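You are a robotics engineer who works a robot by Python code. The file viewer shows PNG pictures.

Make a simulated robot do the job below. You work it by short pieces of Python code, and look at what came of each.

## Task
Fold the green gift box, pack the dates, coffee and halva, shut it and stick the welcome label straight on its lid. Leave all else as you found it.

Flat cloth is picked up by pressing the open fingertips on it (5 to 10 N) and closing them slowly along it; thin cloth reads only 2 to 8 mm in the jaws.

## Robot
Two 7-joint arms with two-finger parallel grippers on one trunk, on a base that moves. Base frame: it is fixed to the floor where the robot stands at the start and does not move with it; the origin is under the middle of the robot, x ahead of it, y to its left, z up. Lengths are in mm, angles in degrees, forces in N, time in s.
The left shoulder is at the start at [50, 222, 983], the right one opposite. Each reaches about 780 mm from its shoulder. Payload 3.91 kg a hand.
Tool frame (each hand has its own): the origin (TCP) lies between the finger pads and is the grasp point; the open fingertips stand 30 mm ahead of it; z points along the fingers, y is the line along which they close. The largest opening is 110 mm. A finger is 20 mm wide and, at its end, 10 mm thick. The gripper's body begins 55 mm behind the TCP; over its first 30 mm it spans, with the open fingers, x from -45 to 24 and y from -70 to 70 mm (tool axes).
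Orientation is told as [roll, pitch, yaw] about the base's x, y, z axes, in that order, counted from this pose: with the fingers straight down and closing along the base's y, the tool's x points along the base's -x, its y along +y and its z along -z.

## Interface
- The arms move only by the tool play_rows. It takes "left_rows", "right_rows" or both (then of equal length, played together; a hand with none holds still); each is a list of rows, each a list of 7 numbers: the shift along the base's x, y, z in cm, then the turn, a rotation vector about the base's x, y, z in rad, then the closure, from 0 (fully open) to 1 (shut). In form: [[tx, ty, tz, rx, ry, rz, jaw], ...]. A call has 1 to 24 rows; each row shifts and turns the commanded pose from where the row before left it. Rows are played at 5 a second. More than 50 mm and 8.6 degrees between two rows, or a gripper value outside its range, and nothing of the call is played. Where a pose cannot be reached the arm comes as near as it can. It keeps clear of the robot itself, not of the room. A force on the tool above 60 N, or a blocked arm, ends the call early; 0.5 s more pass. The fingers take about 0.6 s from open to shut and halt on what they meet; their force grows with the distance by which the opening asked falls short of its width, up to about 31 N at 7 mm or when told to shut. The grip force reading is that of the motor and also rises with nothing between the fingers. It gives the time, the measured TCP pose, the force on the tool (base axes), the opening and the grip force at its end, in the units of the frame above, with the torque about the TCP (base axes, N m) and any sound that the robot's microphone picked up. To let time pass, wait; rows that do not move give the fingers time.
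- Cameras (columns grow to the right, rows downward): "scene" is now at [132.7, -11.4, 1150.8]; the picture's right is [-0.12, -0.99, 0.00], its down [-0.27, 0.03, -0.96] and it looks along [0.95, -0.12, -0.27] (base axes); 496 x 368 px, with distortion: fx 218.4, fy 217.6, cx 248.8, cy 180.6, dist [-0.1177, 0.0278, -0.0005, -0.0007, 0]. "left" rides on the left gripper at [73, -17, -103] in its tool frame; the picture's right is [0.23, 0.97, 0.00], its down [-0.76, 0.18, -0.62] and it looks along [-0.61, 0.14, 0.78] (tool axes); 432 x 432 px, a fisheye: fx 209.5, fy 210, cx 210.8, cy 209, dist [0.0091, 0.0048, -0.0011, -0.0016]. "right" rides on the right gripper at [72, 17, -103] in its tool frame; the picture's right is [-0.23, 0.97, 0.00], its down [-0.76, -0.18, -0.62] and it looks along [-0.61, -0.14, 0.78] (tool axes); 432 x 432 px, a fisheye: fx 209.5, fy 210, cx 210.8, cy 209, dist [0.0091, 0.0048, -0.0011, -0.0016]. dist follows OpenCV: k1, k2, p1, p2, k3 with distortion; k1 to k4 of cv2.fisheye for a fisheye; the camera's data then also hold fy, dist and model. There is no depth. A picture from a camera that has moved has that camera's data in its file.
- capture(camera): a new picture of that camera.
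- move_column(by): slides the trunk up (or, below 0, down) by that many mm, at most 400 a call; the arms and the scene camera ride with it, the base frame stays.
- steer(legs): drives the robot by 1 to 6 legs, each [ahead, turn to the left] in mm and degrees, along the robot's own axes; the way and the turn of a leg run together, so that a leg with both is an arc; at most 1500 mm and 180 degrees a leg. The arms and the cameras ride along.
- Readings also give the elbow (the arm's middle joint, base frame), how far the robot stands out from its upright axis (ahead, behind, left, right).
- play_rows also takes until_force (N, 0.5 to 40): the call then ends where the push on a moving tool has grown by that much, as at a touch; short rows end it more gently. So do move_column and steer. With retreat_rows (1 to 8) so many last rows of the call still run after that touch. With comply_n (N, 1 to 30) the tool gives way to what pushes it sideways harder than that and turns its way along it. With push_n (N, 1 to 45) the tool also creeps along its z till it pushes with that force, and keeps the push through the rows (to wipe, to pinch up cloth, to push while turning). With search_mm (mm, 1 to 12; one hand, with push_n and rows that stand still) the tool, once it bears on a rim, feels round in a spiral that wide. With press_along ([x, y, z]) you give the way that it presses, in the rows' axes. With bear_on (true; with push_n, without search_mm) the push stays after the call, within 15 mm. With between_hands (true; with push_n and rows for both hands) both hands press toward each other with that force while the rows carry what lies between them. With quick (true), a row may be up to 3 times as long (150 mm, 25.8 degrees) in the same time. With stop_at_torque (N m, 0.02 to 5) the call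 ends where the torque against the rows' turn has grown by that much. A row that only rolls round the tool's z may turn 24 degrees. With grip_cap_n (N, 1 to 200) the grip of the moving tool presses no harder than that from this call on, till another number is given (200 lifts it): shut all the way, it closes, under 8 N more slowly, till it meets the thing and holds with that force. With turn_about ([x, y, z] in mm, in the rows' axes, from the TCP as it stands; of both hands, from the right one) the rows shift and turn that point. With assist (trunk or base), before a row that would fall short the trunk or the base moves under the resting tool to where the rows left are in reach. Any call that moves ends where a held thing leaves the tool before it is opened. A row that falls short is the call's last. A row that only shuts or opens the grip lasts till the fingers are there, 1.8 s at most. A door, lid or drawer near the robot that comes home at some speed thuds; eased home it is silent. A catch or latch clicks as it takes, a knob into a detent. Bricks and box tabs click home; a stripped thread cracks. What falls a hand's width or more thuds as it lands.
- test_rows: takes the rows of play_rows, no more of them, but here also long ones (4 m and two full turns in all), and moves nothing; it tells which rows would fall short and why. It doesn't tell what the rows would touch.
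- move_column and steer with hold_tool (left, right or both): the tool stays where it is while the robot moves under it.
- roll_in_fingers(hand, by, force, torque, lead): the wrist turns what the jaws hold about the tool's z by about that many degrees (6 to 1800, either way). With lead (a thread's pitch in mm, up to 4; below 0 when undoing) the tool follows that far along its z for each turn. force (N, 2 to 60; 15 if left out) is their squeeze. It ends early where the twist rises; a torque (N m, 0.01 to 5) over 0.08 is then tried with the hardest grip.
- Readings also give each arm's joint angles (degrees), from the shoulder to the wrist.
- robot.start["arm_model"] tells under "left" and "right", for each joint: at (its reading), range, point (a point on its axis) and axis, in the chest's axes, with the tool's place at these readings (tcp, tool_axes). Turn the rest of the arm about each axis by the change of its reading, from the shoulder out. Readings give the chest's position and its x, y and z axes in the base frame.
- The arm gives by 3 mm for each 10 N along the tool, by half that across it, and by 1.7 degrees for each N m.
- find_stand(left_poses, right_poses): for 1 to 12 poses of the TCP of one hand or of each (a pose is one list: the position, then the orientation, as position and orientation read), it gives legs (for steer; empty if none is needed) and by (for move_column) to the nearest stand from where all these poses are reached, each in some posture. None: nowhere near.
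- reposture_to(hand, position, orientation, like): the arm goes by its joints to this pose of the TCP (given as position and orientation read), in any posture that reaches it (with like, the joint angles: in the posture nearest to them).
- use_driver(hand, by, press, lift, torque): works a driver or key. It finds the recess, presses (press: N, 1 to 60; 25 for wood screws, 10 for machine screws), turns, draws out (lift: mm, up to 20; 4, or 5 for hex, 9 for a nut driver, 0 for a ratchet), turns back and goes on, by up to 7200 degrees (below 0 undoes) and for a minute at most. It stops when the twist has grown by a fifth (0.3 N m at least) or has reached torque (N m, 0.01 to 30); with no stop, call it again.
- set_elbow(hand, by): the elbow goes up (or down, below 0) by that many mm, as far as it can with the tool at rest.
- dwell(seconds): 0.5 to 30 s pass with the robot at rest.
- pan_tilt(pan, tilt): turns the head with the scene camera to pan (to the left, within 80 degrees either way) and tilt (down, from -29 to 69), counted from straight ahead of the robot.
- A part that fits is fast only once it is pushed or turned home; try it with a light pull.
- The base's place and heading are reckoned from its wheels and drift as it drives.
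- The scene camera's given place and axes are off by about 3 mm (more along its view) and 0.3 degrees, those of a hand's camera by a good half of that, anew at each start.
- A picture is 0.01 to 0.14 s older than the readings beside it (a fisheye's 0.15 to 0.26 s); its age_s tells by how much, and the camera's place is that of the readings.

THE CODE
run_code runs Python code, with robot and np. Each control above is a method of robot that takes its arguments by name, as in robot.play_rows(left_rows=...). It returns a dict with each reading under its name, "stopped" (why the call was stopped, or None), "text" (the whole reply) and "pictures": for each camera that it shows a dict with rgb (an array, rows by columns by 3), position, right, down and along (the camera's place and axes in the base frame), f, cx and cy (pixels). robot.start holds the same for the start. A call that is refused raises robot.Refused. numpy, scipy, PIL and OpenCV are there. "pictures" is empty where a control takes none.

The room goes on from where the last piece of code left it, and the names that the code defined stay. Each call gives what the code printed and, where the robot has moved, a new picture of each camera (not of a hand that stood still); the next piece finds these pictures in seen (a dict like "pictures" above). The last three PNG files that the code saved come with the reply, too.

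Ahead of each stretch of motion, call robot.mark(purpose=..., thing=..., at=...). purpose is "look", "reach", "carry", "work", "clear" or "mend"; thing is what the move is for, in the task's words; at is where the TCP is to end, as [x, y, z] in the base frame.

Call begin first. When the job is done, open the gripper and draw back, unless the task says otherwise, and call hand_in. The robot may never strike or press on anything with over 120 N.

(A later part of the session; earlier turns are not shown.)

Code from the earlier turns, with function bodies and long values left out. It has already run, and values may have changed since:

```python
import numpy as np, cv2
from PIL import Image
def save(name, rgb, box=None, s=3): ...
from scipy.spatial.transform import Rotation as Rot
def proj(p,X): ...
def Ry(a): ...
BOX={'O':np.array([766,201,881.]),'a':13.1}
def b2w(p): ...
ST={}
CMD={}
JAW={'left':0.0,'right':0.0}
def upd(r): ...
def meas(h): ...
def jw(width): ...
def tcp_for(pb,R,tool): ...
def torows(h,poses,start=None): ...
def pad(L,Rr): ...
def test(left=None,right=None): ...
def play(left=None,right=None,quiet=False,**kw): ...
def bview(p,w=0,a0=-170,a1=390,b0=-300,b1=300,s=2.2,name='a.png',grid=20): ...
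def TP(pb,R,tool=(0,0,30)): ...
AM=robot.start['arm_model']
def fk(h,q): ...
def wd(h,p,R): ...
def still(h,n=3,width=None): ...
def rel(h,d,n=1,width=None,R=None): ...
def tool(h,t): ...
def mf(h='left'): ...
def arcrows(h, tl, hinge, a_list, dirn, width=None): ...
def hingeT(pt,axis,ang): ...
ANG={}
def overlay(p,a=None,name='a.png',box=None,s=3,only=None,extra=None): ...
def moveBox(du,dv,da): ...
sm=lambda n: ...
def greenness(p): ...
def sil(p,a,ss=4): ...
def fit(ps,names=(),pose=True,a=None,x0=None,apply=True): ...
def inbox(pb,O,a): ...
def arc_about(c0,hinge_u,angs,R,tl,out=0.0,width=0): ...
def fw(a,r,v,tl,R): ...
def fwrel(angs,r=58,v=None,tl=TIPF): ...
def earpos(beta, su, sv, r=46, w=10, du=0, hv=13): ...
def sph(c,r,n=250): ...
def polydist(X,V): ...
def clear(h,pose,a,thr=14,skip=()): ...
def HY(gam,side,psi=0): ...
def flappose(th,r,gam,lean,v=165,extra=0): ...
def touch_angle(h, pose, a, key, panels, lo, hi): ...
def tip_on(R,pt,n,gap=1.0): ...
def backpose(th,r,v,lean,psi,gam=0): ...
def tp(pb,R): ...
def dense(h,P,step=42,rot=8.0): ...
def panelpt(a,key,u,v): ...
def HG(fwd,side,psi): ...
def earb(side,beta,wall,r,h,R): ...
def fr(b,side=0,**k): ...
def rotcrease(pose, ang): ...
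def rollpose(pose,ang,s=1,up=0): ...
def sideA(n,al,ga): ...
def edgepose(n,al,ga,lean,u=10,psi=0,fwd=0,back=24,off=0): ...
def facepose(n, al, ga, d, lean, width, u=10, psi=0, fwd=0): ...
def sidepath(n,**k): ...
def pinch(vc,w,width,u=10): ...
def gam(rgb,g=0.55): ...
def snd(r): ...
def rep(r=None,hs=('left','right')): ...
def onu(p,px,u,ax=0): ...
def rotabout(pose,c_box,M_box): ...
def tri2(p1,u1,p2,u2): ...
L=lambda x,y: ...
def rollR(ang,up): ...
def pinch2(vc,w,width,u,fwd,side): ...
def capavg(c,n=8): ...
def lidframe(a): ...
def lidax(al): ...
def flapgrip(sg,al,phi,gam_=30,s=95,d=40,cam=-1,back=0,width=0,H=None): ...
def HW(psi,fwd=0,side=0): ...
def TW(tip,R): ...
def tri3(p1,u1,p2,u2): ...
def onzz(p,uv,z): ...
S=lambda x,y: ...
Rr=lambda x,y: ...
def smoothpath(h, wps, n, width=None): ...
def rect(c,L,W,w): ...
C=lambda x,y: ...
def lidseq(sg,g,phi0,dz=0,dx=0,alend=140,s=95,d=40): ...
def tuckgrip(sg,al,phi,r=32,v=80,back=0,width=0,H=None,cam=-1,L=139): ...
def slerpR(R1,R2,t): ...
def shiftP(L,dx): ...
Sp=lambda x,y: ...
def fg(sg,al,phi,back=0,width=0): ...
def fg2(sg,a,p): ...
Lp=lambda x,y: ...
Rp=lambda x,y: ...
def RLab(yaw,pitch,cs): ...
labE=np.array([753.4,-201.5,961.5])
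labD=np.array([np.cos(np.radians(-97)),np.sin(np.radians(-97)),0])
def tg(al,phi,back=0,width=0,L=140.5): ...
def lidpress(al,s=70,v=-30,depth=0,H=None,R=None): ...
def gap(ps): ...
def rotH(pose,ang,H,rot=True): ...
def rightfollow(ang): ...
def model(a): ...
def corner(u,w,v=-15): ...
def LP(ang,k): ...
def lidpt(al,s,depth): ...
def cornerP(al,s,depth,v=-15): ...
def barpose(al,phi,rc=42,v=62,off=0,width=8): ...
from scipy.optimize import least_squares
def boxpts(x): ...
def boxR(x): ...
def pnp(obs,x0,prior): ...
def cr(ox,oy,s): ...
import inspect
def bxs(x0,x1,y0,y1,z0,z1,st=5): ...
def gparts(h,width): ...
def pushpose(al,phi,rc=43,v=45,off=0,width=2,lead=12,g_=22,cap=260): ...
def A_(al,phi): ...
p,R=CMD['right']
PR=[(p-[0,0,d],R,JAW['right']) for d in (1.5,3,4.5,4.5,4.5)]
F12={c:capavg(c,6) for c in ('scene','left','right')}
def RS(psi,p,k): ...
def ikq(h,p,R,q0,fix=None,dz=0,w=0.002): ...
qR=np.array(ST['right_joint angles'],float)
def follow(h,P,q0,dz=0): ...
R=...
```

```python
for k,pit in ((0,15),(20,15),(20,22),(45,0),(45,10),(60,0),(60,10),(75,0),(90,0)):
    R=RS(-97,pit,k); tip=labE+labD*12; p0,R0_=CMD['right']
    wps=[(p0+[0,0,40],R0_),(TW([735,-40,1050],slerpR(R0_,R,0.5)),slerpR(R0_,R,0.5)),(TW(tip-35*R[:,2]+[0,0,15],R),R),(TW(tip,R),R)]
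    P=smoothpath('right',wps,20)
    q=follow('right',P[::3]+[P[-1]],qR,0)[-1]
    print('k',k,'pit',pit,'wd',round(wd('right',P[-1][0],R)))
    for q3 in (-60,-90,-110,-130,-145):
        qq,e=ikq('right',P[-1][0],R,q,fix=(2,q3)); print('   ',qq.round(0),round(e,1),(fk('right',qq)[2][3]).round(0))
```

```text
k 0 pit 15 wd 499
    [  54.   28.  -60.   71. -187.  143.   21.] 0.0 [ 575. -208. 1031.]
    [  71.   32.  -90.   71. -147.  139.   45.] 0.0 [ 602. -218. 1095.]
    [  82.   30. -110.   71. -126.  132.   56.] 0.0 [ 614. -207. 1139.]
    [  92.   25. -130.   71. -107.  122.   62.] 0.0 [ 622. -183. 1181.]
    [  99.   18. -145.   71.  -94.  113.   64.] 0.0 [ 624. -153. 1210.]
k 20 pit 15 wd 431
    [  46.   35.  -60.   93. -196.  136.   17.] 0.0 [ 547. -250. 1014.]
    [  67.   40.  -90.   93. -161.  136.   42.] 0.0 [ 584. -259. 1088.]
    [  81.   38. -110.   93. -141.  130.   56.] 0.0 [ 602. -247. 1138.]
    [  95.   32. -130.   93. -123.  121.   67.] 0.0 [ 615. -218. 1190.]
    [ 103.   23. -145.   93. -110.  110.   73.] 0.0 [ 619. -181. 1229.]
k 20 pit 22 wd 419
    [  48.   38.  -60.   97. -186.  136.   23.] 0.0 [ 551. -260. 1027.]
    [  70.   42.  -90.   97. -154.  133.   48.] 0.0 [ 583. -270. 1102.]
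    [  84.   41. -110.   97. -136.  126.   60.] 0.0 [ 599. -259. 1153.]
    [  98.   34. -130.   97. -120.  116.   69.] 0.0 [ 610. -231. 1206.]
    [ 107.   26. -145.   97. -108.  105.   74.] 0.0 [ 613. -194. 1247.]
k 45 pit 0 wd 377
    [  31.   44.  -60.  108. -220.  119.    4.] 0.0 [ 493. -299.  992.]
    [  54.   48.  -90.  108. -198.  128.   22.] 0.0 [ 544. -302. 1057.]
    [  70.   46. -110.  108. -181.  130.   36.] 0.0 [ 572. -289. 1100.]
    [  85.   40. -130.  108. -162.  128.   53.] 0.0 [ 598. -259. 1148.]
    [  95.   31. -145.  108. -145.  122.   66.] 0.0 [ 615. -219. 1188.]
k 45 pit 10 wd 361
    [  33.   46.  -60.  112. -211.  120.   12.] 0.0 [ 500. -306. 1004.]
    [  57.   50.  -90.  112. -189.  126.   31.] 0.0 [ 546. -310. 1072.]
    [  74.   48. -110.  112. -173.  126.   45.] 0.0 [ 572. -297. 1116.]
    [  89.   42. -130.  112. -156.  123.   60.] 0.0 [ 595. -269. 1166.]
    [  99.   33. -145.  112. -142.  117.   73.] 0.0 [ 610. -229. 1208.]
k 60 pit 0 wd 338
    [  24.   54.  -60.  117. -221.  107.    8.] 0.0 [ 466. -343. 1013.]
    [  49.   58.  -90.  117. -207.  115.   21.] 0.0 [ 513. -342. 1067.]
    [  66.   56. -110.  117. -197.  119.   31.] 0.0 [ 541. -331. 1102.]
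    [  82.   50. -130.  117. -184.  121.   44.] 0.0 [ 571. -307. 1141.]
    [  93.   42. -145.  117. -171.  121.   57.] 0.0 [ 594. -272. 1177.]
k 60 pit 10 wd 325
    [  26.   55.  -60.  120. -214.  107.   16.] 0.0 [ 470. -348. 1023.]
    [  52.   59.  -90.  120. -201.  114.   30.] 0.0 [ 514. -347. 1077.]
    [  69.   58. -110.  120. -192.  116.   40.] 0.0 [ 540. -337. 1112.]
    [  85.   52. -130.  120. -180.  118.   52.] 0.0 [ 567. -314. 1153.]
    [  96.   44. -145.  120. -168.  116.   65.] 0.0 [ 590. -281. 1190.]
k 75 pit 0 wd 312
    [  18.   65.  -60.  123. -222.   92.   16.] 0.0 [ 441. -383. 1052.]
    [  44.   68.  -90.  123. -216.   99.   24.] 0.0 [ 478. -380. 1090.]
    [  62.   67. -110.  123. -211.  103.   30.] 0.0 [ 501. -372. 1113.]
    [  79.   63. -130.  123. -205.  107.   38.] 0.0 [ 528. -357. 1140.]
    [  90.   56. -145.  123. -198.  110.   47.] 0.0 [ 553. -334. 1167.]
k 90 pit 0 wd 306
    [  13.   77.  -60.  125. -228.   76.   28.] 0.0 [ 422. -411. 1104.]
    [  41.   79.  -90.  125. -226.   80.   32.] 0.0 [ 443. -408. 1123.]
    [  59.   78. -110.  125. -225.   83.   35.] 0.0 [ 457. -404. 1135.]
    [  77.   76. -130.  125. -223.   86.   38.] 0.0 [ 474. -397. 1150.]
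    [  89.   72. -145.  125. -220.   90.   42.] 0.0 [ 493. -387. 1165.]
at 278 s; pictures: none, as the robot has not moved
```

```python
def labpose(tip,psi,pit,k,width): R=RS(psi,pit,k); return (TW(tip,R),R,jw(width))
for k in (0,10,20):
    tip=labE+labD*15; p0,R0_=CMD['right']
    pre=labpose(tip-labD*40+[0,0,8],-97,24,k,40); g=labpose(tip,-97,16,k,40)
    Rm=slerpR(R0_,pre[1],0.55)
    wps=[(p0+[0,0,35],R0_),(TW([738,-10,1030],Rm),Rm),pre[:2],g[:2]]
    P=smoothpath('right',wps,11)
    pk=labpose(tip+labD*20+[0,0,65],-97,38,k,0); mid=labpose([700,-20,1085],-45,25,k,0); hov=labpose(b2w([-42,-16,135]),BOX['a'],12,k,0); low=labpose(b2w([-42,-16,84]),BOX['a'],12,k,0)
    P2=[pk,labpose([735,-130,1075],-75,30,k,0),mid,labpose([675,100,1060],-15,18,k,0),hov,low]
    print('k',k,len(P),end=' '); test(None,P+P2)
    for q in follow('right',P[::2]+[P[-1]]+P2,qR): print('    ',q.round(0),fk('right',q)[2][3].round(0))
```

```text
k 0 16 every row is in reach
     [ 108.   -3. -114.   75.  -77.   69.   78.] [ 595.  -41. 1267.]
     [ 110.   -5. -113.   70.  -73.   78.   75.] [ 589.  -33. 1278.]
     [ 113.   -0. -117.   73.  -71.   88.   73.] [ 592.  -58. 1293.]
     [ 116.    8. -123.   78.  -71.   95.   69.] [ 596.  -99. 1304.]
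     [ 117.   12. -129.   80.  -74.  101.   66.] [ 598. -123. 1306.]
     [ 114.   13. -137.   78.  -78.  104.   64.] [ 606. -129. 1286.]
     [ 107.   14. -145.   73.  -82.  106.   64.] [ 617. -131. 1252.]
     [ 103.   15. -151.   72.  -86.  107.   64.] [ 621. -136. 1231.]
     [ 102.   15. -153.   72.  -87.  108.   64.] [ 622. -139. 1226.]
     [ 122.   32. -147.   88.  -85.  101.   58.] [ 583. -229. 1307.]
     [ 127.   18. -140.  100.  -87.  105.   59.] [ 577. -162. 1343.]
     [ 130.    6. -130.  115.  -95.  103.   61.] [ 561. -100. 1363.]
     [ 127.  -10. -127.  119. -111.   99.   62.] [ 543.  -19. 1348.]
     [ 122.  -23. -134.  115. -132.   93.   65.] [ 526.   40. 1313.]
     [ 113.  -27. -141.  110. -135.   95.   69.] [ 530.   61. 1270.]
k 10 15 every row is in reach
     [ 108.   -3. -114.   75.  -77.   70.   78.] [ 595.  -41. 1267.]
     [ 111.   -5. -114.   71.  -74.   79.   76.] [ 588.  -34. 1281.]
     [ 115.    1. -118.   76.  -72.   87.   73.] [ 591.  -65. 1300.]
     [ 119.    9. -125.   83.  -74.   93.   70.] [ 593. -109. 1314.]
     [ 119.   13. -132.   86.  -78.   98.   68.] [ 594. -129. 1315.]
     [ 115.   14. -142.   86.  -84.  100.   68.] [ 605. -134. 1291.]
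     [ 109.   14. -150.   83.  -89.  101.   69.] [ 615. -136. 1260.]
     [ 106.   15. -155.   84.  -92.  102.   70.] [ 618. -139. 1246.]
     [ 106.   15. -155.   84.  -92.  102.   70.] [ 618. -139. 1246.]
     [ 127.   32. -151.   98.  -91.   95.   64.] [ 571. -235. 1325.]
     [ 132.   19. -142.  110.  -93.   99.   63.] [ 564. -170. 1361.]
     [ 134.    8. -132.  124. -102.   97.   64.] [ 549. -113. 1379.]
     [ 130.   -7. -130.  127. -121.   94.   67.] [ 540.  -34. 1362.]
     [ 124.  -20. -138.  122. -144.   90.   70.] [ 531.   26. 1323.]
     [ 114.  -24. -144.  116. -147.   92.   74.] [ 539.   47. 1277.]
k 20 15 every row is in reach
     [ 108.   -3. -114.   75.  -77.   70.   78.] [ 595.  -41. 1267.]
     [ 111.   -4. -114.   72.  -74.   78.   76.] [ 587.  -35. 1283.]
     [ 116.    1. -118.   79.  -74.   86.   74.] [ 589.  -66. 1304.]
     [ 120.   10. -125.   88.  -77.   90.   71.] [ 589. -111. 1322.]
     [ 122.   13. -134.   93.  -82.   94.   70.] [ 588. -133. 1326.]
     [ 118.   14. -143.   95.  -89.   95.   72.] [ 599. -136. 1306.]
     [ 112.   14. -153.   94.  -95.   97.   75.] [ 610. -136. 1276.]
     [ 109.   14. -158.   94.  -99.   98.   76.] [ 614. -139. 1262.]
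     [ 109.   14. -158.   94.  -99.   98.   76.] [ 614. -139. 1262.]
     [ 132.   32. -155.  108.  -99.   89.   70.] [ 559. -239. 1341.]
     [ 136.   19. -146.  119. -100.   93.   68.] [ 551. -177. 1376.]
     [ 138.    9. -136.  132. -111.   91.   69.] [ 538. -125. 1393.]
     [ 133.   -5. -135.  134. -133.   90.   71.] [ 538.  -49. 1372.]
     [ 124.  -16. -143.  126. -159.   87.   74.] [ 540.    8. 1329.]
     [ 114.  -20. -149.  121. -162.   91.   77.] [ 552.   30. 1281.]
at 278 s; pictures: scene
```

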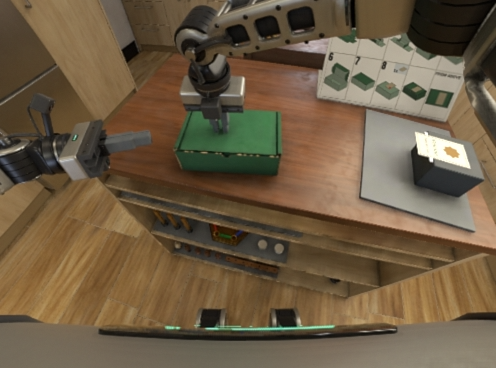

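```python
ANG['lid']=180.5-ANG['back']; ANG['tuck']=88
k=0; tip=labE+labD*15; p0,R0_=CMD['right']
pre=labpose(tip-labD*42+[0,0,8],-97,24,k,40)
Rm=slerpR(R0_,pre[1],0.55)
P=smoothpath('right',[(p0+[0,0,35],R0_,10),(TW([738,-10,1025],Rm),Rm,10),(pre[0],pre[1],40)],12)
P=[(p,R,jw(10) if i<len(P)-5 else jw(10+6*(i-len(P)+6))) for i,(p,R,j) in enumerate(P)]
for i,Q in enumerate(P): print(i,(Q[0]+30*Q[1][:,2]).round(0),round(110*(1-Q[2])),clear('right',Q,ANG,20))
robot.mark(purpose='reach',thing='welcome label',at=[float(v) for v in P[-1][0]])
r=play(None,P)
F13={c:capavg(c,6) for c in ('scene','left','right')}
save('r.png',gam(F13['right']['rgb'],0.9),box=(60,40,400,280),s=3.5)
save('l2.png',gam(F13['left']['rgb'],0.6),box=(60,80,300,240),s=5)
save('s.png',gam(F13['scene']['rgb'],0.8),box=(150,60,496,220),s=3.5)
```

```text
0 [692. 239. 974.] 10 f+/lid 19, f-/lid 19
1 [692. 236. 988.] 10 
2 [695. 217. 998.] 10 
3 [ 702.  181. 1006.] 10 
4 [ 711.  136. 1013.] 10 
5 [ 721.   86. 1018.] 10 
6 [ 730.   37. 1022.] 10 
7 [ 737.   -5. 1025.] 10 
8 [ 742.  -40. 1024.] 10 
9 [ 746.  -75. 1017.] 16 
10 [ 750. -108. 1006.] 22 
11 [ 753. -137.  991.] 28 
12 [ 755. -160.  978.] 34 
13 [ 757. -175.  970.] 40 
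t 280.9 stopped:  
  left: tipmid [-111.4  125.2  141.9] ori [  67.9   79.7 -180. ] F [-0.1 -0.4  0.6] T [0.   0.   0.02] w 0.0 g 23.5 q [13, 78, -34, 114, -10, 42, -96]
  right: tipmid [  -3.4 -398.1   88.1] ori [ 66.3   0.  164.1] F [0.4 0.1 0.2] T [ 0.    0.   -0.01] w 40.4 g 0.0 q [104, 14, -146, 72, -84, 108, 63]
at 281 s; pictures: scene, right, r.png, l2.png, s.png
```

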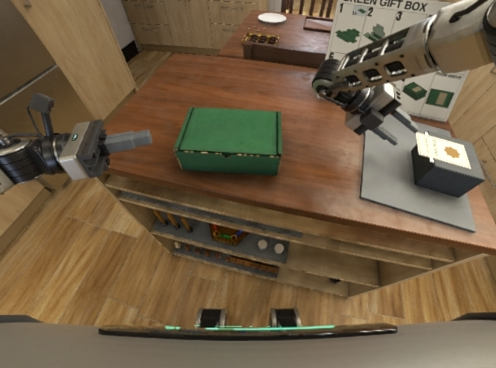

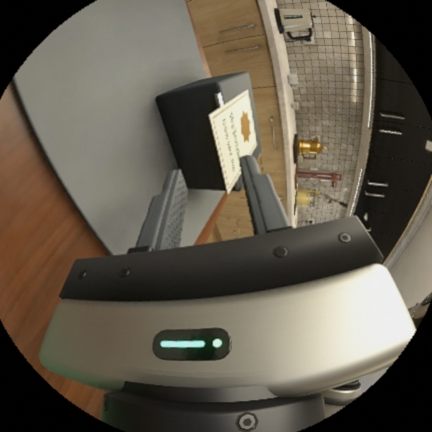

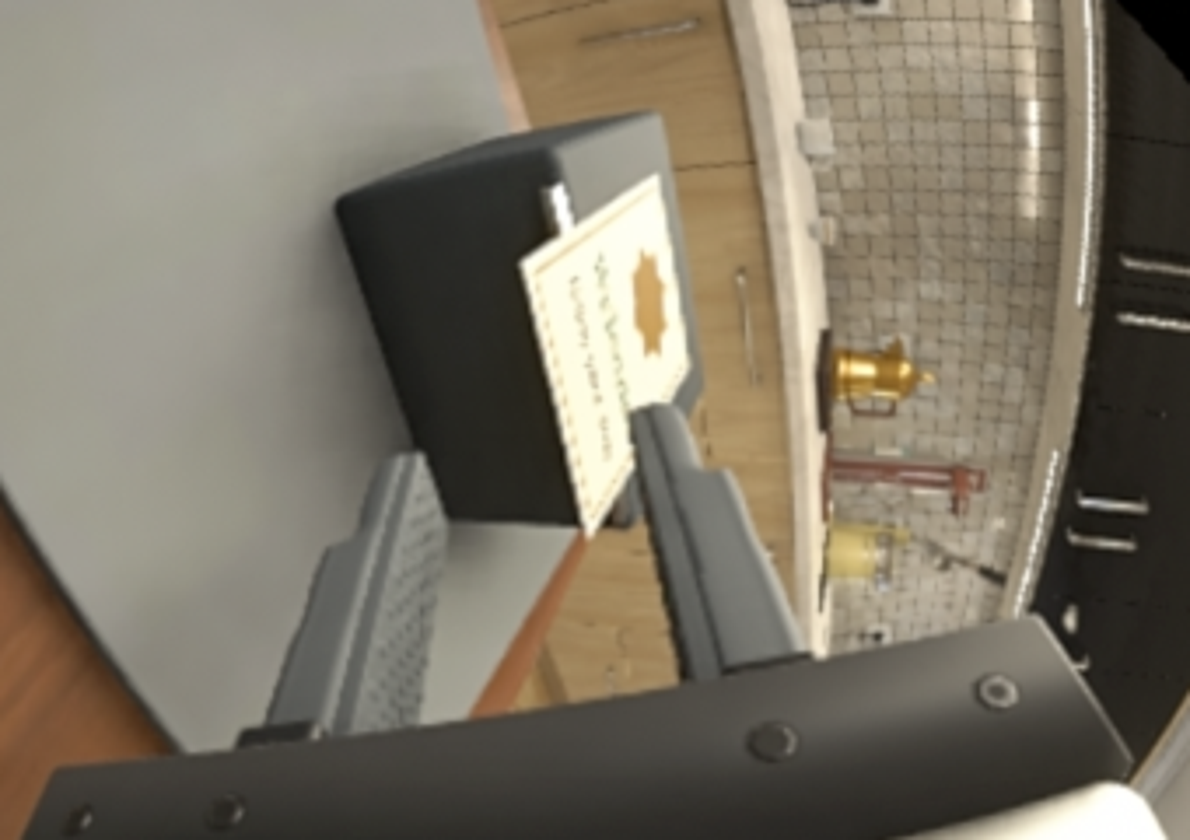

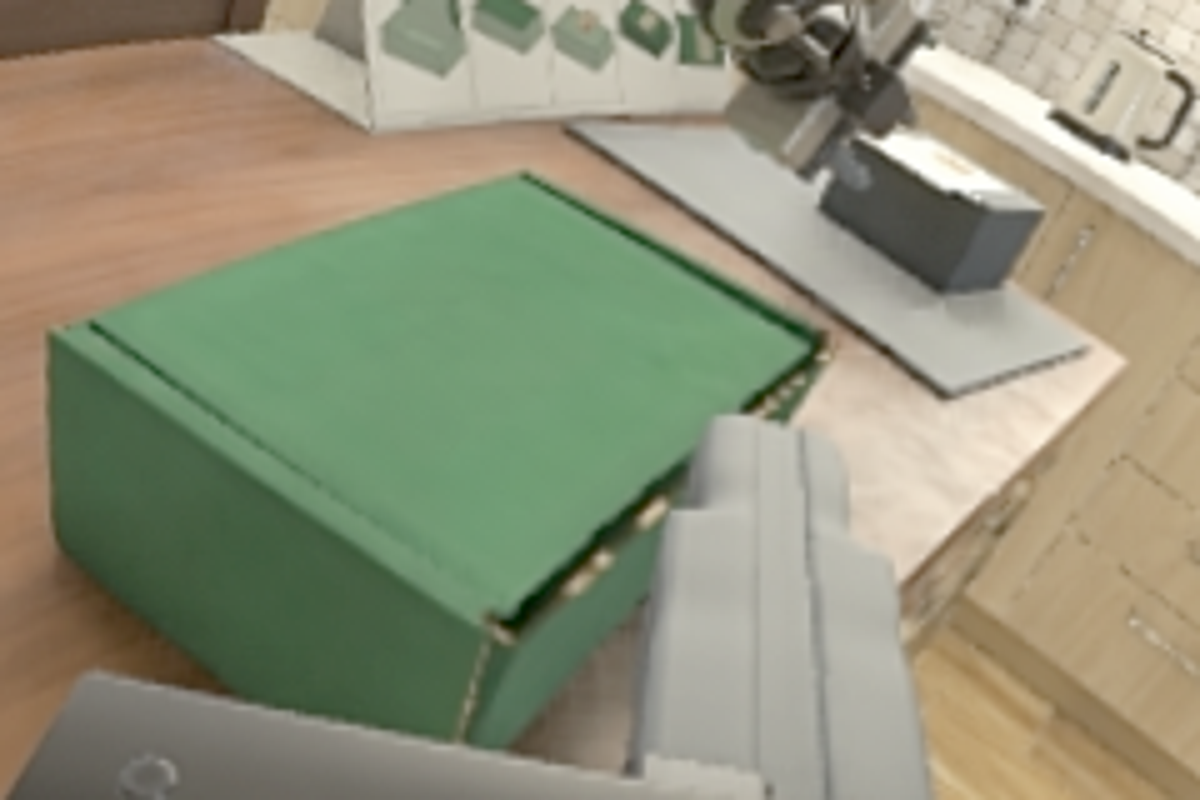

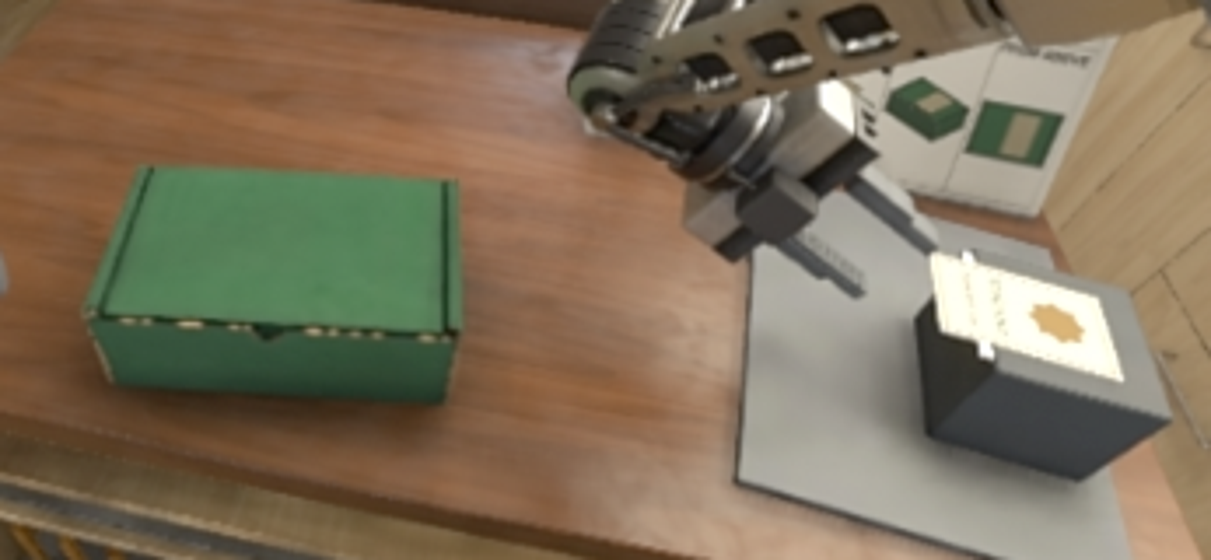

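```python
ca=cr(60,40,3.5); cb=cr(150,60,3.5)
pts={}
for nm,a,b in (('nB',(520,262),(930,254)),('nF',(588,537),(940,334)),('fB',(658,174),(1099,299)),('fF',(691,362),(1124,381)),('stripB',(552,190),(968,256))):
    X,e=tri3(F13['scene'],cb(*b),F13['right'],ca(*a)); X2,_=tri3(F13['right'],ca(*a),F13['scene'],cb(*b)); pts[nm]=X; print(nm,X.round(1),X2.round(1),round(e,1))
print('width',np.linalg.norm(pts['nB']-pts['nF']),np.linalg.norm(pts['fB']-pts['fF']),'len',np.linalg.norm(pts['nB']-pts['fB']),np.linalg.norm(pts['nF']-pts['fF']))
# rectangle fit on the hand camera alone
def rectfit(x):
    c=x[:3]; a=np.array([np.cos(np.radians(x[3])),np.sin(np.radians(x[3])),0]); b=np.array([-a[1],a[0],0]); W2=x[4]/2
    return np.array([c+W2*b-[0,0,x[6]],c-W2*b-[0,0,x[6]],c+W2*b+x[5]*a,c-W2*b+x[5]*a])
uvR=np.array([ca(*q) for q in ((520,262),(588,537),(658,174),(691,362))]); uvS=np.array([cb(*q) for q in ((930,254),(940,334),(1099,299),(1124,381))])
s_=least_squares(lambda x:np.r_[(proj(F13['right'],rectfit(x))-uvR).ravel(),0.5*(proj(F13['scene'],rectfit(x)+x[7:10])-uvS).ravel(),x[7:10]/4,x[6]/2],[753,-201,961,-97,77,115,0,0,0,0])
print(s_.x.round(1),s_.fun.round(1))
print('tip',meas('right')[0]+30*meas('right')[1][:,2])
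save('r.png',F13['right']['rgb'],box=(190,70,280,205),s=8)
```

```text
nB [ 791.  -209.1  963.3] [ 790.3 -207.6  961. ] 2.8
nF [ 714.2 -200.3  963.7] [ 713.3 -197.3  960.1] 4.7
fB [ 776.9 -322.1  966.2] [ 775.6 -320.8  962.7] 3.9
fF [ 702.9 -313.2  967.1] [ 701.3 -310.9  962.5] 5.3
stripB [ 798.7 -238.4  962.5] [ 797.8 -237.1  960.1] 2.9
width 77.22703520270159 74.54937017729478 len 113.94622024577265 113.5121432200509
[ 7.541e+02 -2.024e+02  9.661e+02 -9.700e+01  7.550e+01  1.163e+02
  1.300e+00 -1.300e+00  9.000e-01 -3.200e+00] [ 0.5  0.1 -0.3 -0.  -0.  -0.4 -0.6  0.3 -0.2 -0.2  0.  -0.6  0.2 -0.1
  0.4  0.  -0.3  0.2 -0.8  0.6]
tip [ 758.85226403 -173.9651215   971.1415667 ]
at 281 s; pictures: r.png
```

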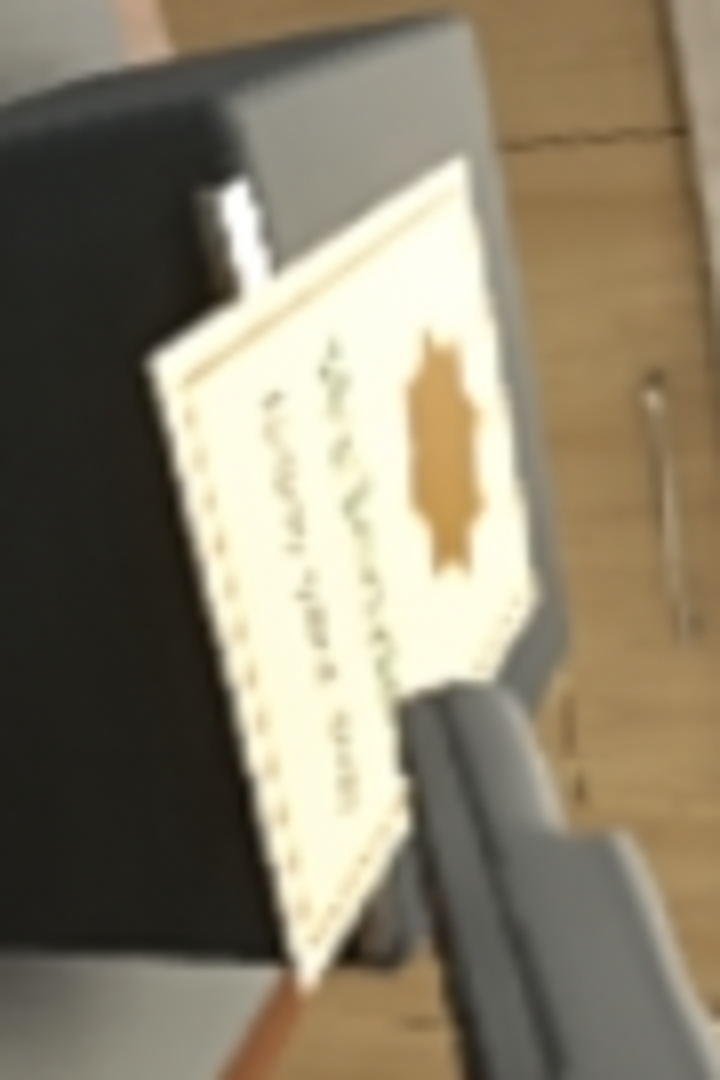

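```python
labE=np.array([753.0,-203.0,964.0])
tipG=labE+labD*17
g=labpose(tipG,-97,17,0,26)
P=smoothpath('right',[(g[0],g[1],26)],5)
P=[(p,R,jw(w)) for (p,R,j),w in zip(P,(40,40,36,31,26))]
test(None,P)
robot.mark(purpose='reach',thing='welcome label',at=[float(v) for v in P[-1][0]])
r=play(None,P+[(g[0],g[1],jw(w)) for w in (16,8,0,0)])
print('tip',(meas('right')[0]+30*meas('right')[1][:,2]).round(1),tipG.round(1))
F14={c:capavg(c,6) for c in ('scene','right')}
save('r.png',F14['right']['rgb'],box=(130,50,310,250),s=5)
save('s.png',F14['scene']['rgb'],box=(360,100,496,210),s=7)
```

```text
every row is in reach
t 283.5 stopped:  {'left_mean force': [-0.27, -0.01, 0.09], 'right_mean force': [0.12, -0.91, 7.14]}
  left: tipmid [-111.2  126.3  142. ] ori [  68.2   79.9 -179.8] F [ 0.4 -0.1  0.9] T [-0.01 -0.02  0.03] w 0.0 g 23.7 q [13, 78, -34, 114, -10, 42, -96]
  right: tipmid [ -17.4 -443.    86.9] ori [ 74.6   0.2 164. ] F [-1.2 -2.1 10.4] T [-0.52  0.22 -0.13] w 0.4 g 28.6 q [102, 18, -148, 73, -91, 111, 64]
tip [ 752.  -220.5  969.9] [ 750.9 -219.9  964. ]
at 284 s; pictures: scene, right, r.png, s.png
```

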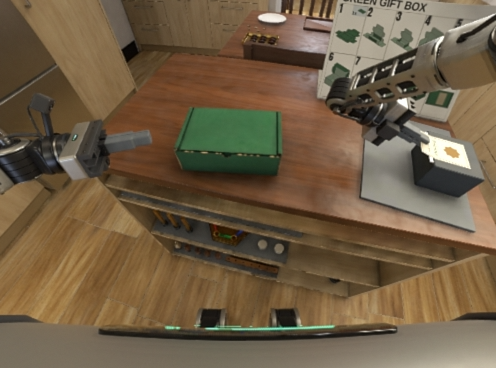

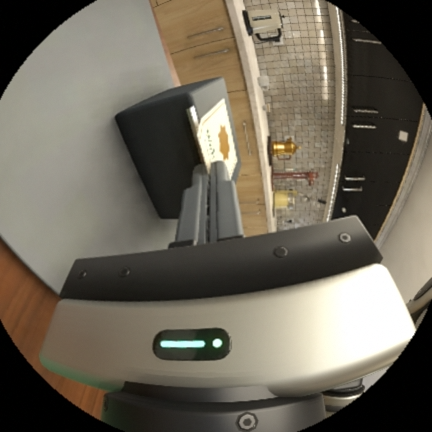

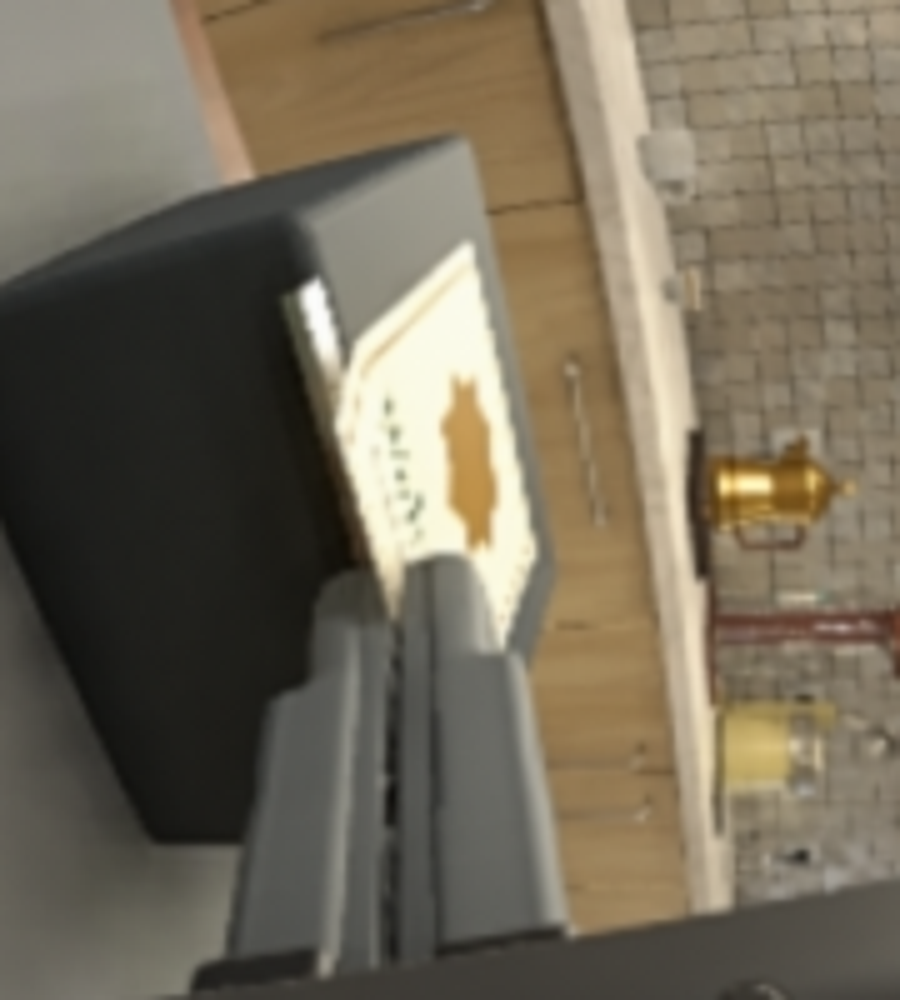

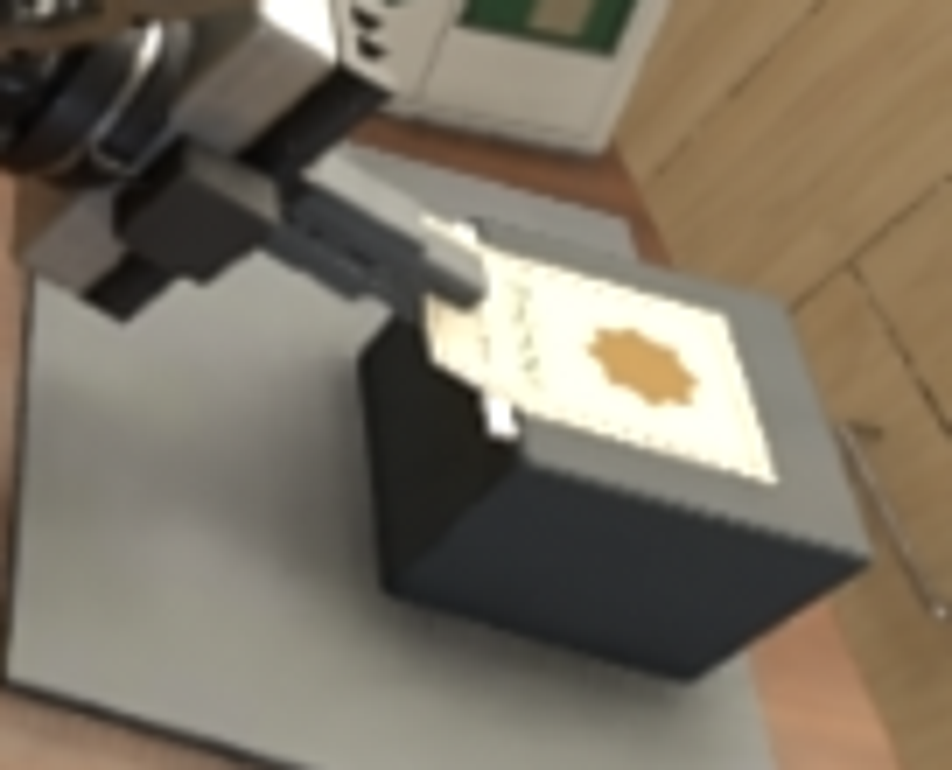

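```python
def peel(l,p):
    d=12+l; x=29+l-d*np.cos(np.radians(p)); z=966.5+d*np.sin(np.radians(p))
    t=labE+labD*x; t[2]=z
    return labpose(t,-97,p,0,0)
P=[peel(l,p) for l,p in ((0,21),(3,27),(9,33),(17,36),(26,38))]
for Q in P: print((Q[0]+30*Q[1][:,2]).round(1))
robot.mark(purpose='work',thing='welcome label',at=[float(v) for v in P[-1][0]])
r=play(None,P)
print('tip',(meas('right')[0]+30*meas('right')[1][:,2]).round(1))
F15={c:capavg(c,6) for c in ('scene','right')}
save('r.png',F15['right']['rgb'],box=(110,50,310,250),s=5)
save('s.png',F15['scene']['rgb'],box=(360,90,496,210),s=7)
```

```text
[ 750.8 -220.7  970.8]
[ 750.7 -221.5  973.3]
[ 750.5 -223.2  977.9]
[ 750.3 -225.4  983.5]
[ 749.9 -227.9  989.9]
t 284.9 stopped:  
  left: tipmid [-111.2  125.9  143.2] ori [  67.9   79.7 -179.9] F [ 0.4 -0.3 -0.1] T [-0.01 -0.01 -0.01] w 0.0 g 24.1 q [13, 78, -34, 114, -10, 42, -96]
  right: tipmid [ -20.4 -448.7  107.4] ori [ 52.    0.2 164.2] F [ 0.7 -0.1  0.2] T [ 0.01 -0.    0.01] w 0.4 g 28.5 q [115, 33, -142, 86, -89, 102, 62]
tip [ 749.8 -226.6  990.4]
at 285 s; pictures: scene, right, r.png, s.png
```

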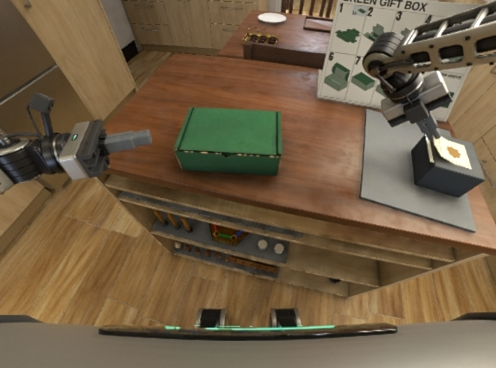

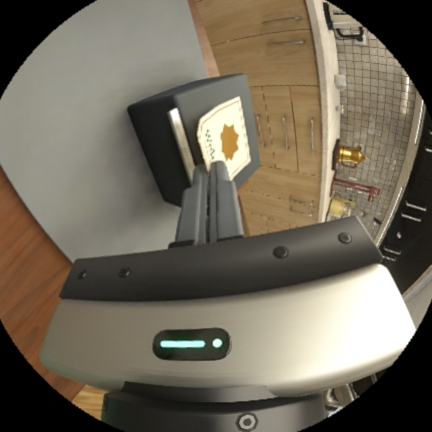

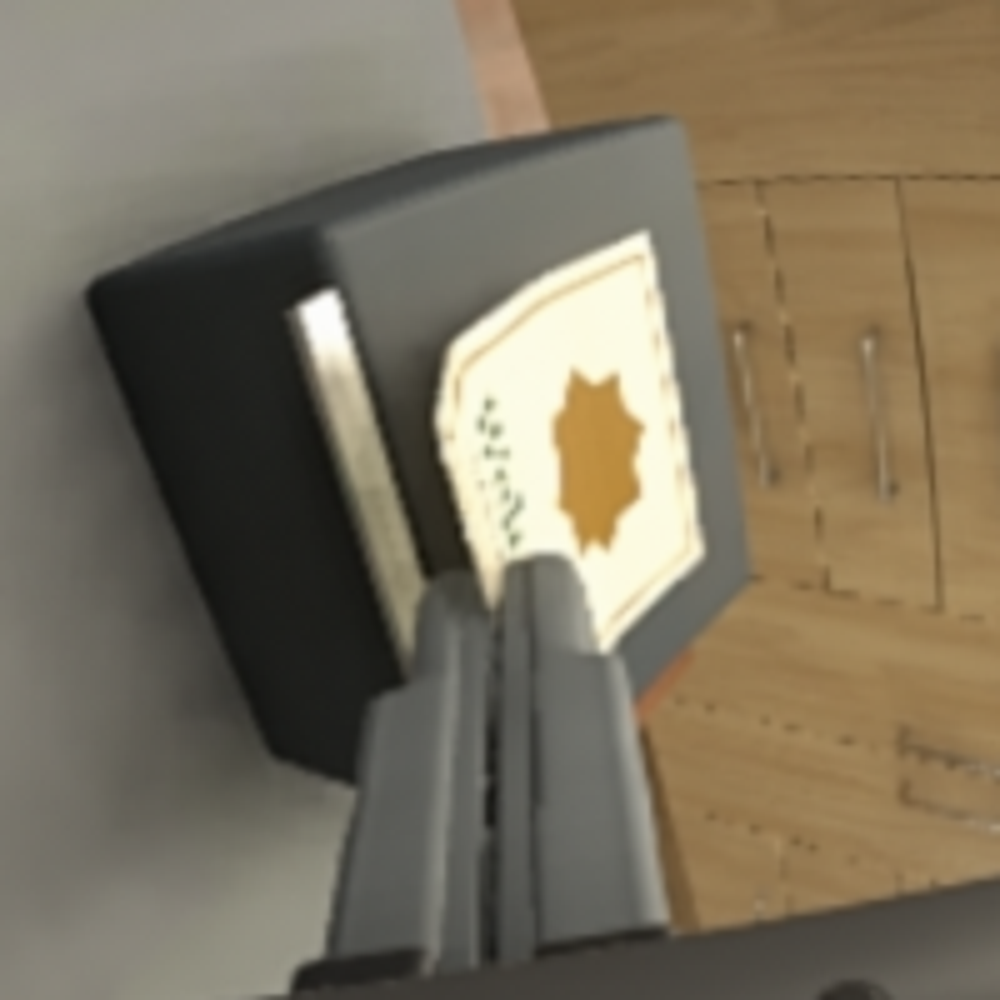

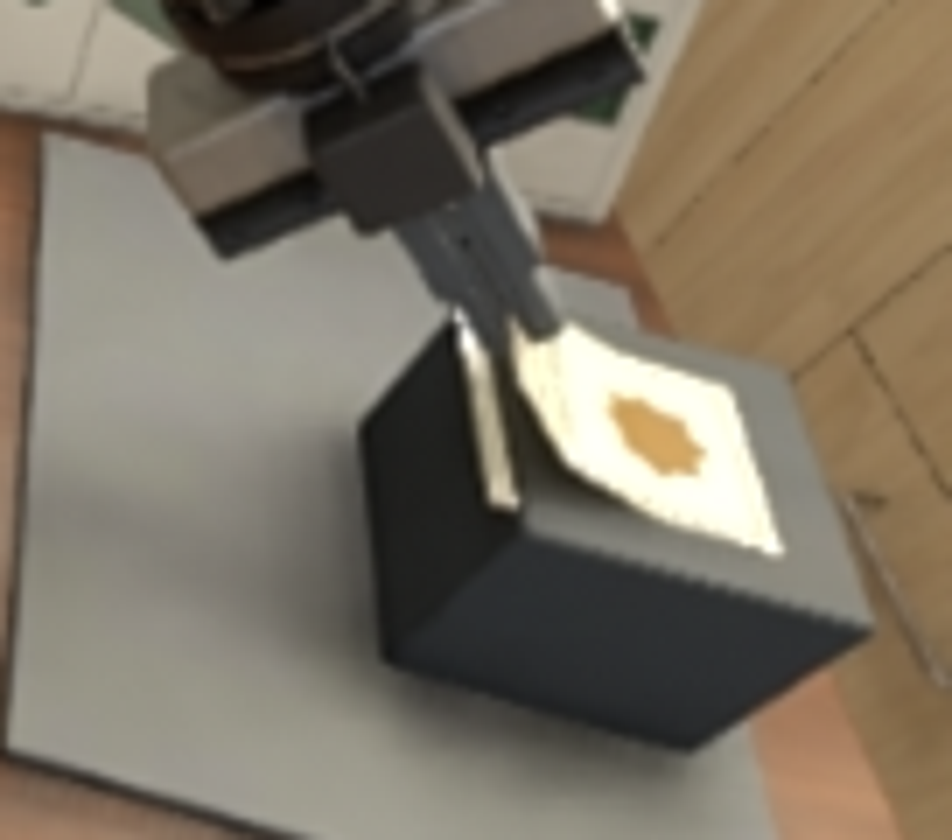

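```python
e1=peel(55,38); e2=peel(87,36); t2=e2[0]+30*e2[1][:,2]
e3=labpose(t2+np.array([-3,22,52]),-92,24,0,0)
P=smoothpath('right',[e1[:2],e2[:2],e3[:2]],8)
for Q in P: print((Q[0]+30*Q[1][:,2]).round(1))
test(None,P)
robot.mark(purpose='carry',thing='welcome label',at=[float(v) for v in P[-1][0]])
r=play(None,P)
print('tip',(meas('right')[0]+30*meas('right')[1][:,2]).round(1))
F16={c:capavg(c,6) for c in ('scene','right','left')}
save('r.png',F16['right']['rgb'],box=(80,40,320,260),s=4.5)
save('s.png',F16['scene']['rgb'],box=(360,60,496,210),s=7)
save('l2.png',F16['left']['rgb'],box=(190,60,310,160),s=8)
```

```text
[ 749.5 -231.4  999.5]
[ 749.  -236.  1013.9]
[ 748.5 -238.8 1029. ]
[ 748.2 -238.3 1042.1]
[ 747.7 -235.8 1054.2]
[ 747.  -230.5 1064.8]
[ 746.2 -223.  1072.7]
[ 745.6 -216.6 1076.7]
every row is in reach
t 286.9 stopped:  
  left: tipmid [-111.1  125.8  143.1] ori [  68.    79.7 -179.8] F [ 0.   0.  -0.5] T [-0.02 -0.04 -0.01] w 0.0 g 24.1 q [13, 78, -34, 114, -10, 42, -96]
  right: tipmid [ -23.  -438.9  192.8] ori [6.620e+01 1.000e-01 1.693e+02] F [-0.6 -0.6 -0.3] T [ 0.    0.   -0.02] w 0.4 g 28.4 q [122, 27, -144, 90, -92, 114, 58]
tip [ 745.8 -217.2 1075.8]
at 287 s; pictures: scene, right, r.png, s.png, l2.png
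```

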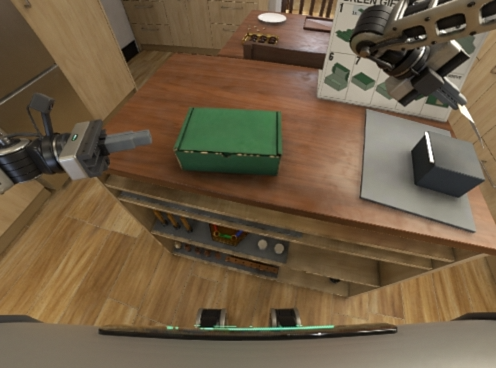

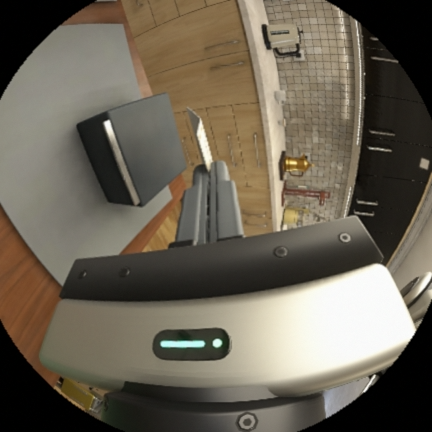

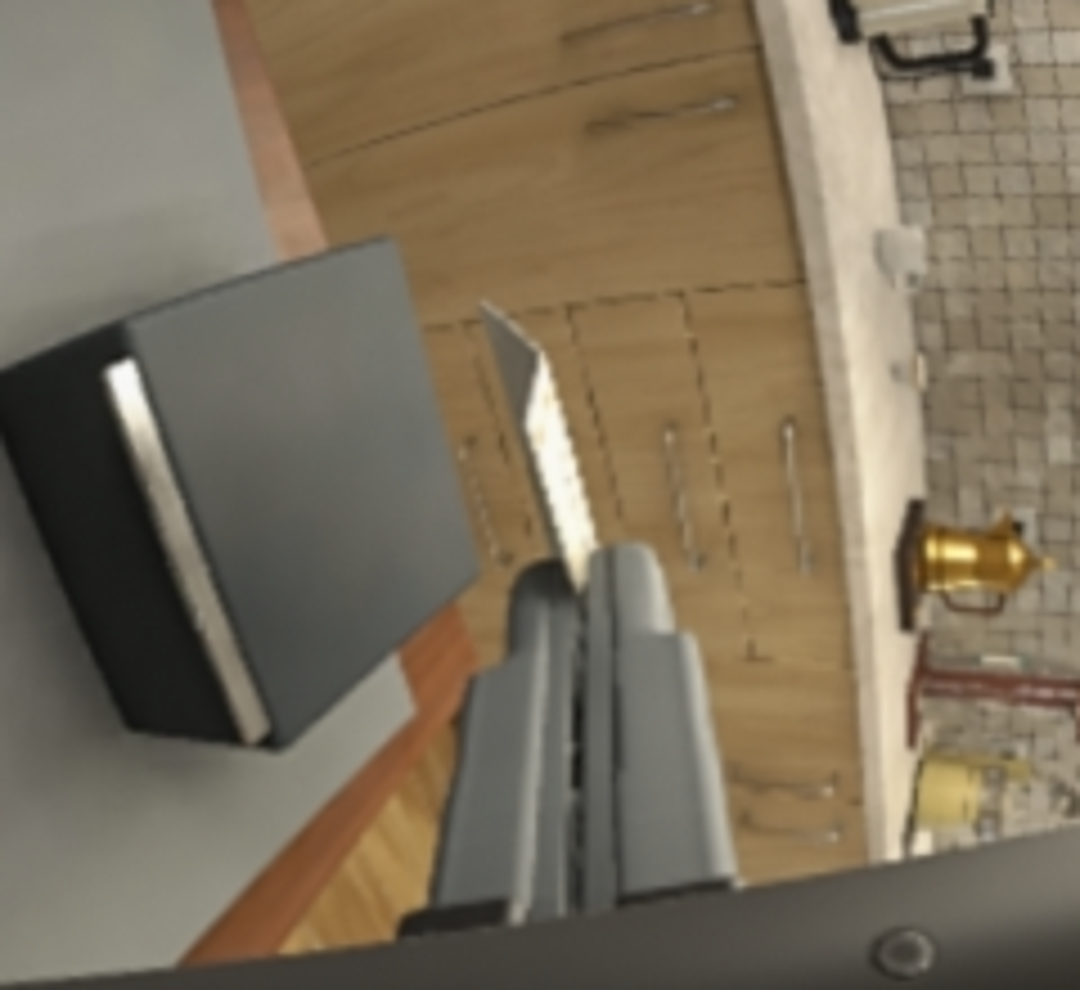

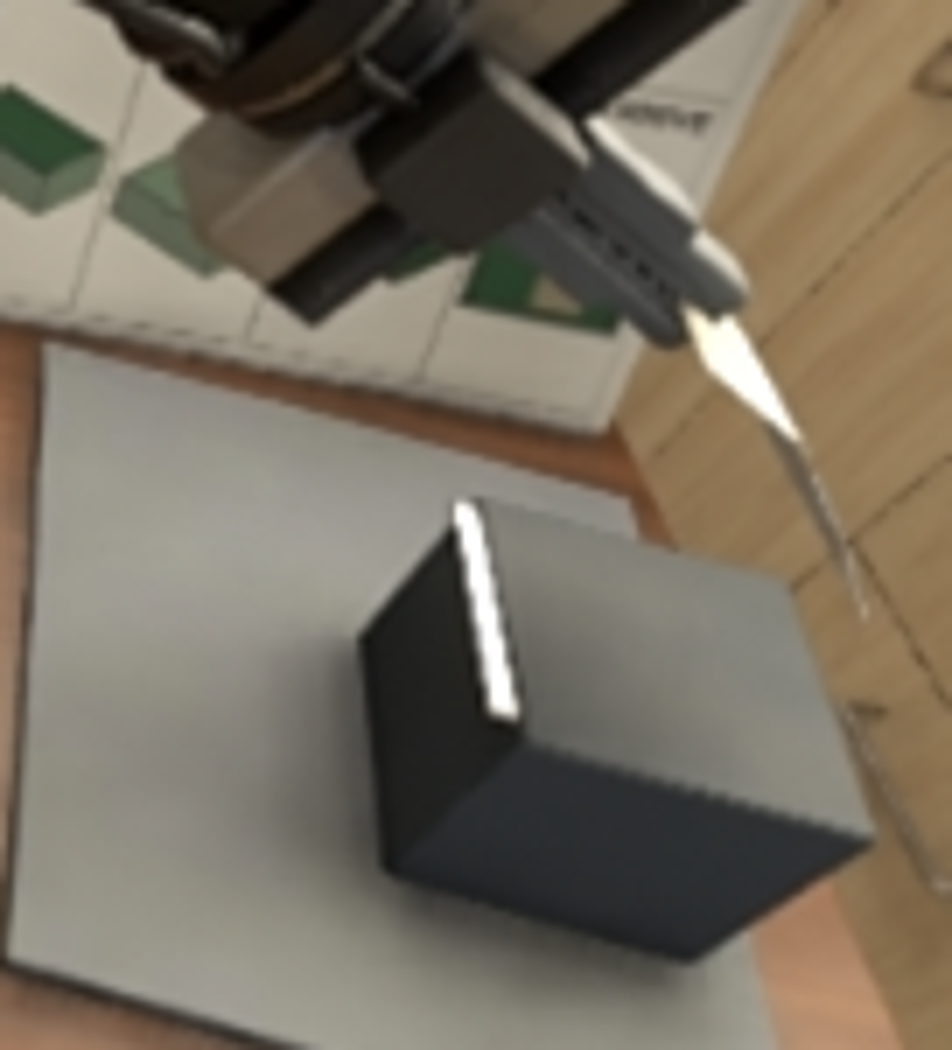

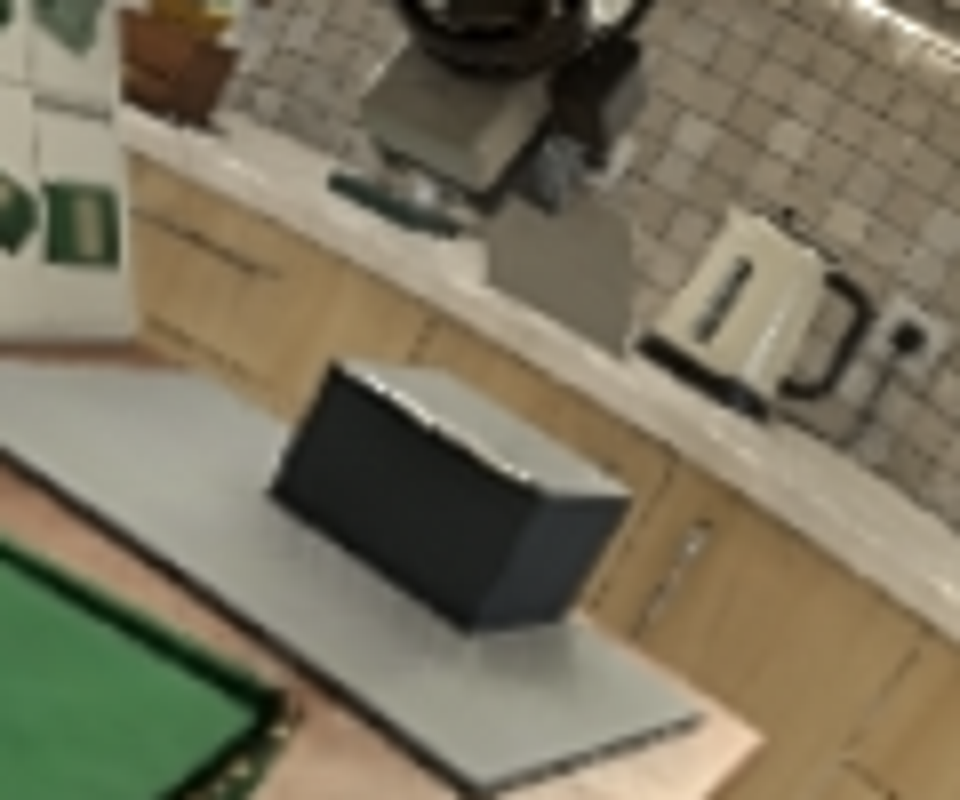

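```python
ca=cr(80,40,4.5); cb=cr(360,60,7)
pT,RT=meas('right')
def labshape(x):
    # x: lateral offset, z of near end, yaw in tool, droop1, droop2, y offset
    S_=38.5; o=np.array([x[0],x[5],x[1]]); Y=Ry(x[2]); out=[o]
    for d in (0,x[3],x[3]+x[4]):
        out.append(out[-1]+Y@np.array([0,-np.sin(np.radians(d)),np.cos(np.radians(d))])*S_)
    b=Y@np.array([38.2,0,0]); out=np.array(out); return out+b,out-b
def rs(x):
    A,B=labshape(x); A=A@RT.T+pT; B=B@RT.T+pT
    return np.r_[(proj(F16['right'],A[[0,1,3]])-[ca(527,430),ca(541,352),ca(483,300)]).ravel(),
      0.5*(proj(F16['scene'],B[[0,1,3]]+x[6:9])-[cb(700,352),cb(801,441),cb(866,618)]).ravel(),(x[6:9]-[-1.3,.9,-3.2])/2,x[2]/1.5,x[0]/3,(x[1]-13)/2]
s_=least_squares(rs,[0,13,0,12,4,1,0,0,0]); print(s_.x.round(1),s_.fun.round(1)); LS=s_.x[:6]
print([ (q).round(1) for q in labshape(LS)])
im=np.array(Image.fromarray(F16['right']['rgb']).crop((170,90,230,190)).resize((600,1000),Image.BICUBIC))
A,B=labshape(LS)
for X in (A,B):
    for q in proj(F16['right'],X@RT.T+pT): cv2.circle(im,tuple(int(v) for v in (q+.5-[170,90])*10),4,(255,0,0),-1)
Image.fromarray(im).save('r.png')
# lid outline from the right camera while it pressed the lid
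cl=cr(50,30,3.2)
for nm,q in (('lid back-left',(116,256)),('lid left',(293,708)),('lid back-right',(982,82)),('lid right',(990,520)),('lid right2',(986,595)),('back mid',(560,92)),('box BL',(76,259)),('box BR',(1013,71)),('box FR',(1020,606))):
    print(nm,onu(F12['right'],cl(*q),71.5,2).round(1))
```

```text
[-0.9 11.6  0.4 -4.3 36.2 -0.5 -0.5  1.3 -2.2] [ 0.2 -0.6 -0.1  0.5 -0.2 -0.   0.2  1.2 -0.5  0.3  0.5 -0.4  0.4  0.2
  0.5  0.3 -0.3 -0.7]
[array([[ 37.3,  -0.5,  11.3],
       [ 37.6,  -0.5,  49.8],
       [ 37.9,   2.4,  88.2],
       [ 38.1, -17.9, 120.9]]), array([[-39.1,  -0.5,  11.8],
       [-38.8,  -0.5,  50.3],
       [-38.5,   2.4,  88.7],
       [-38.3, -17.9, 121.4]])]
lid back-left [ 68.3 102.4  71.5]
lid left [-62.8 100.5  71.5]
lid back-right [  68.8 -105.4   71.5]
lid right [ -42.6 -100.4   71.5]
lid right2 [ -66.2 -101.8   71.5]
back mid [71.7 -5.3 71.5]
box BL [ 72.5 114.4  71.5]
box BR [  72.5 -116.2   71.5]
box FR [ -72.9 -115.8   71.5]
at 287 s; pictures: r.png
```

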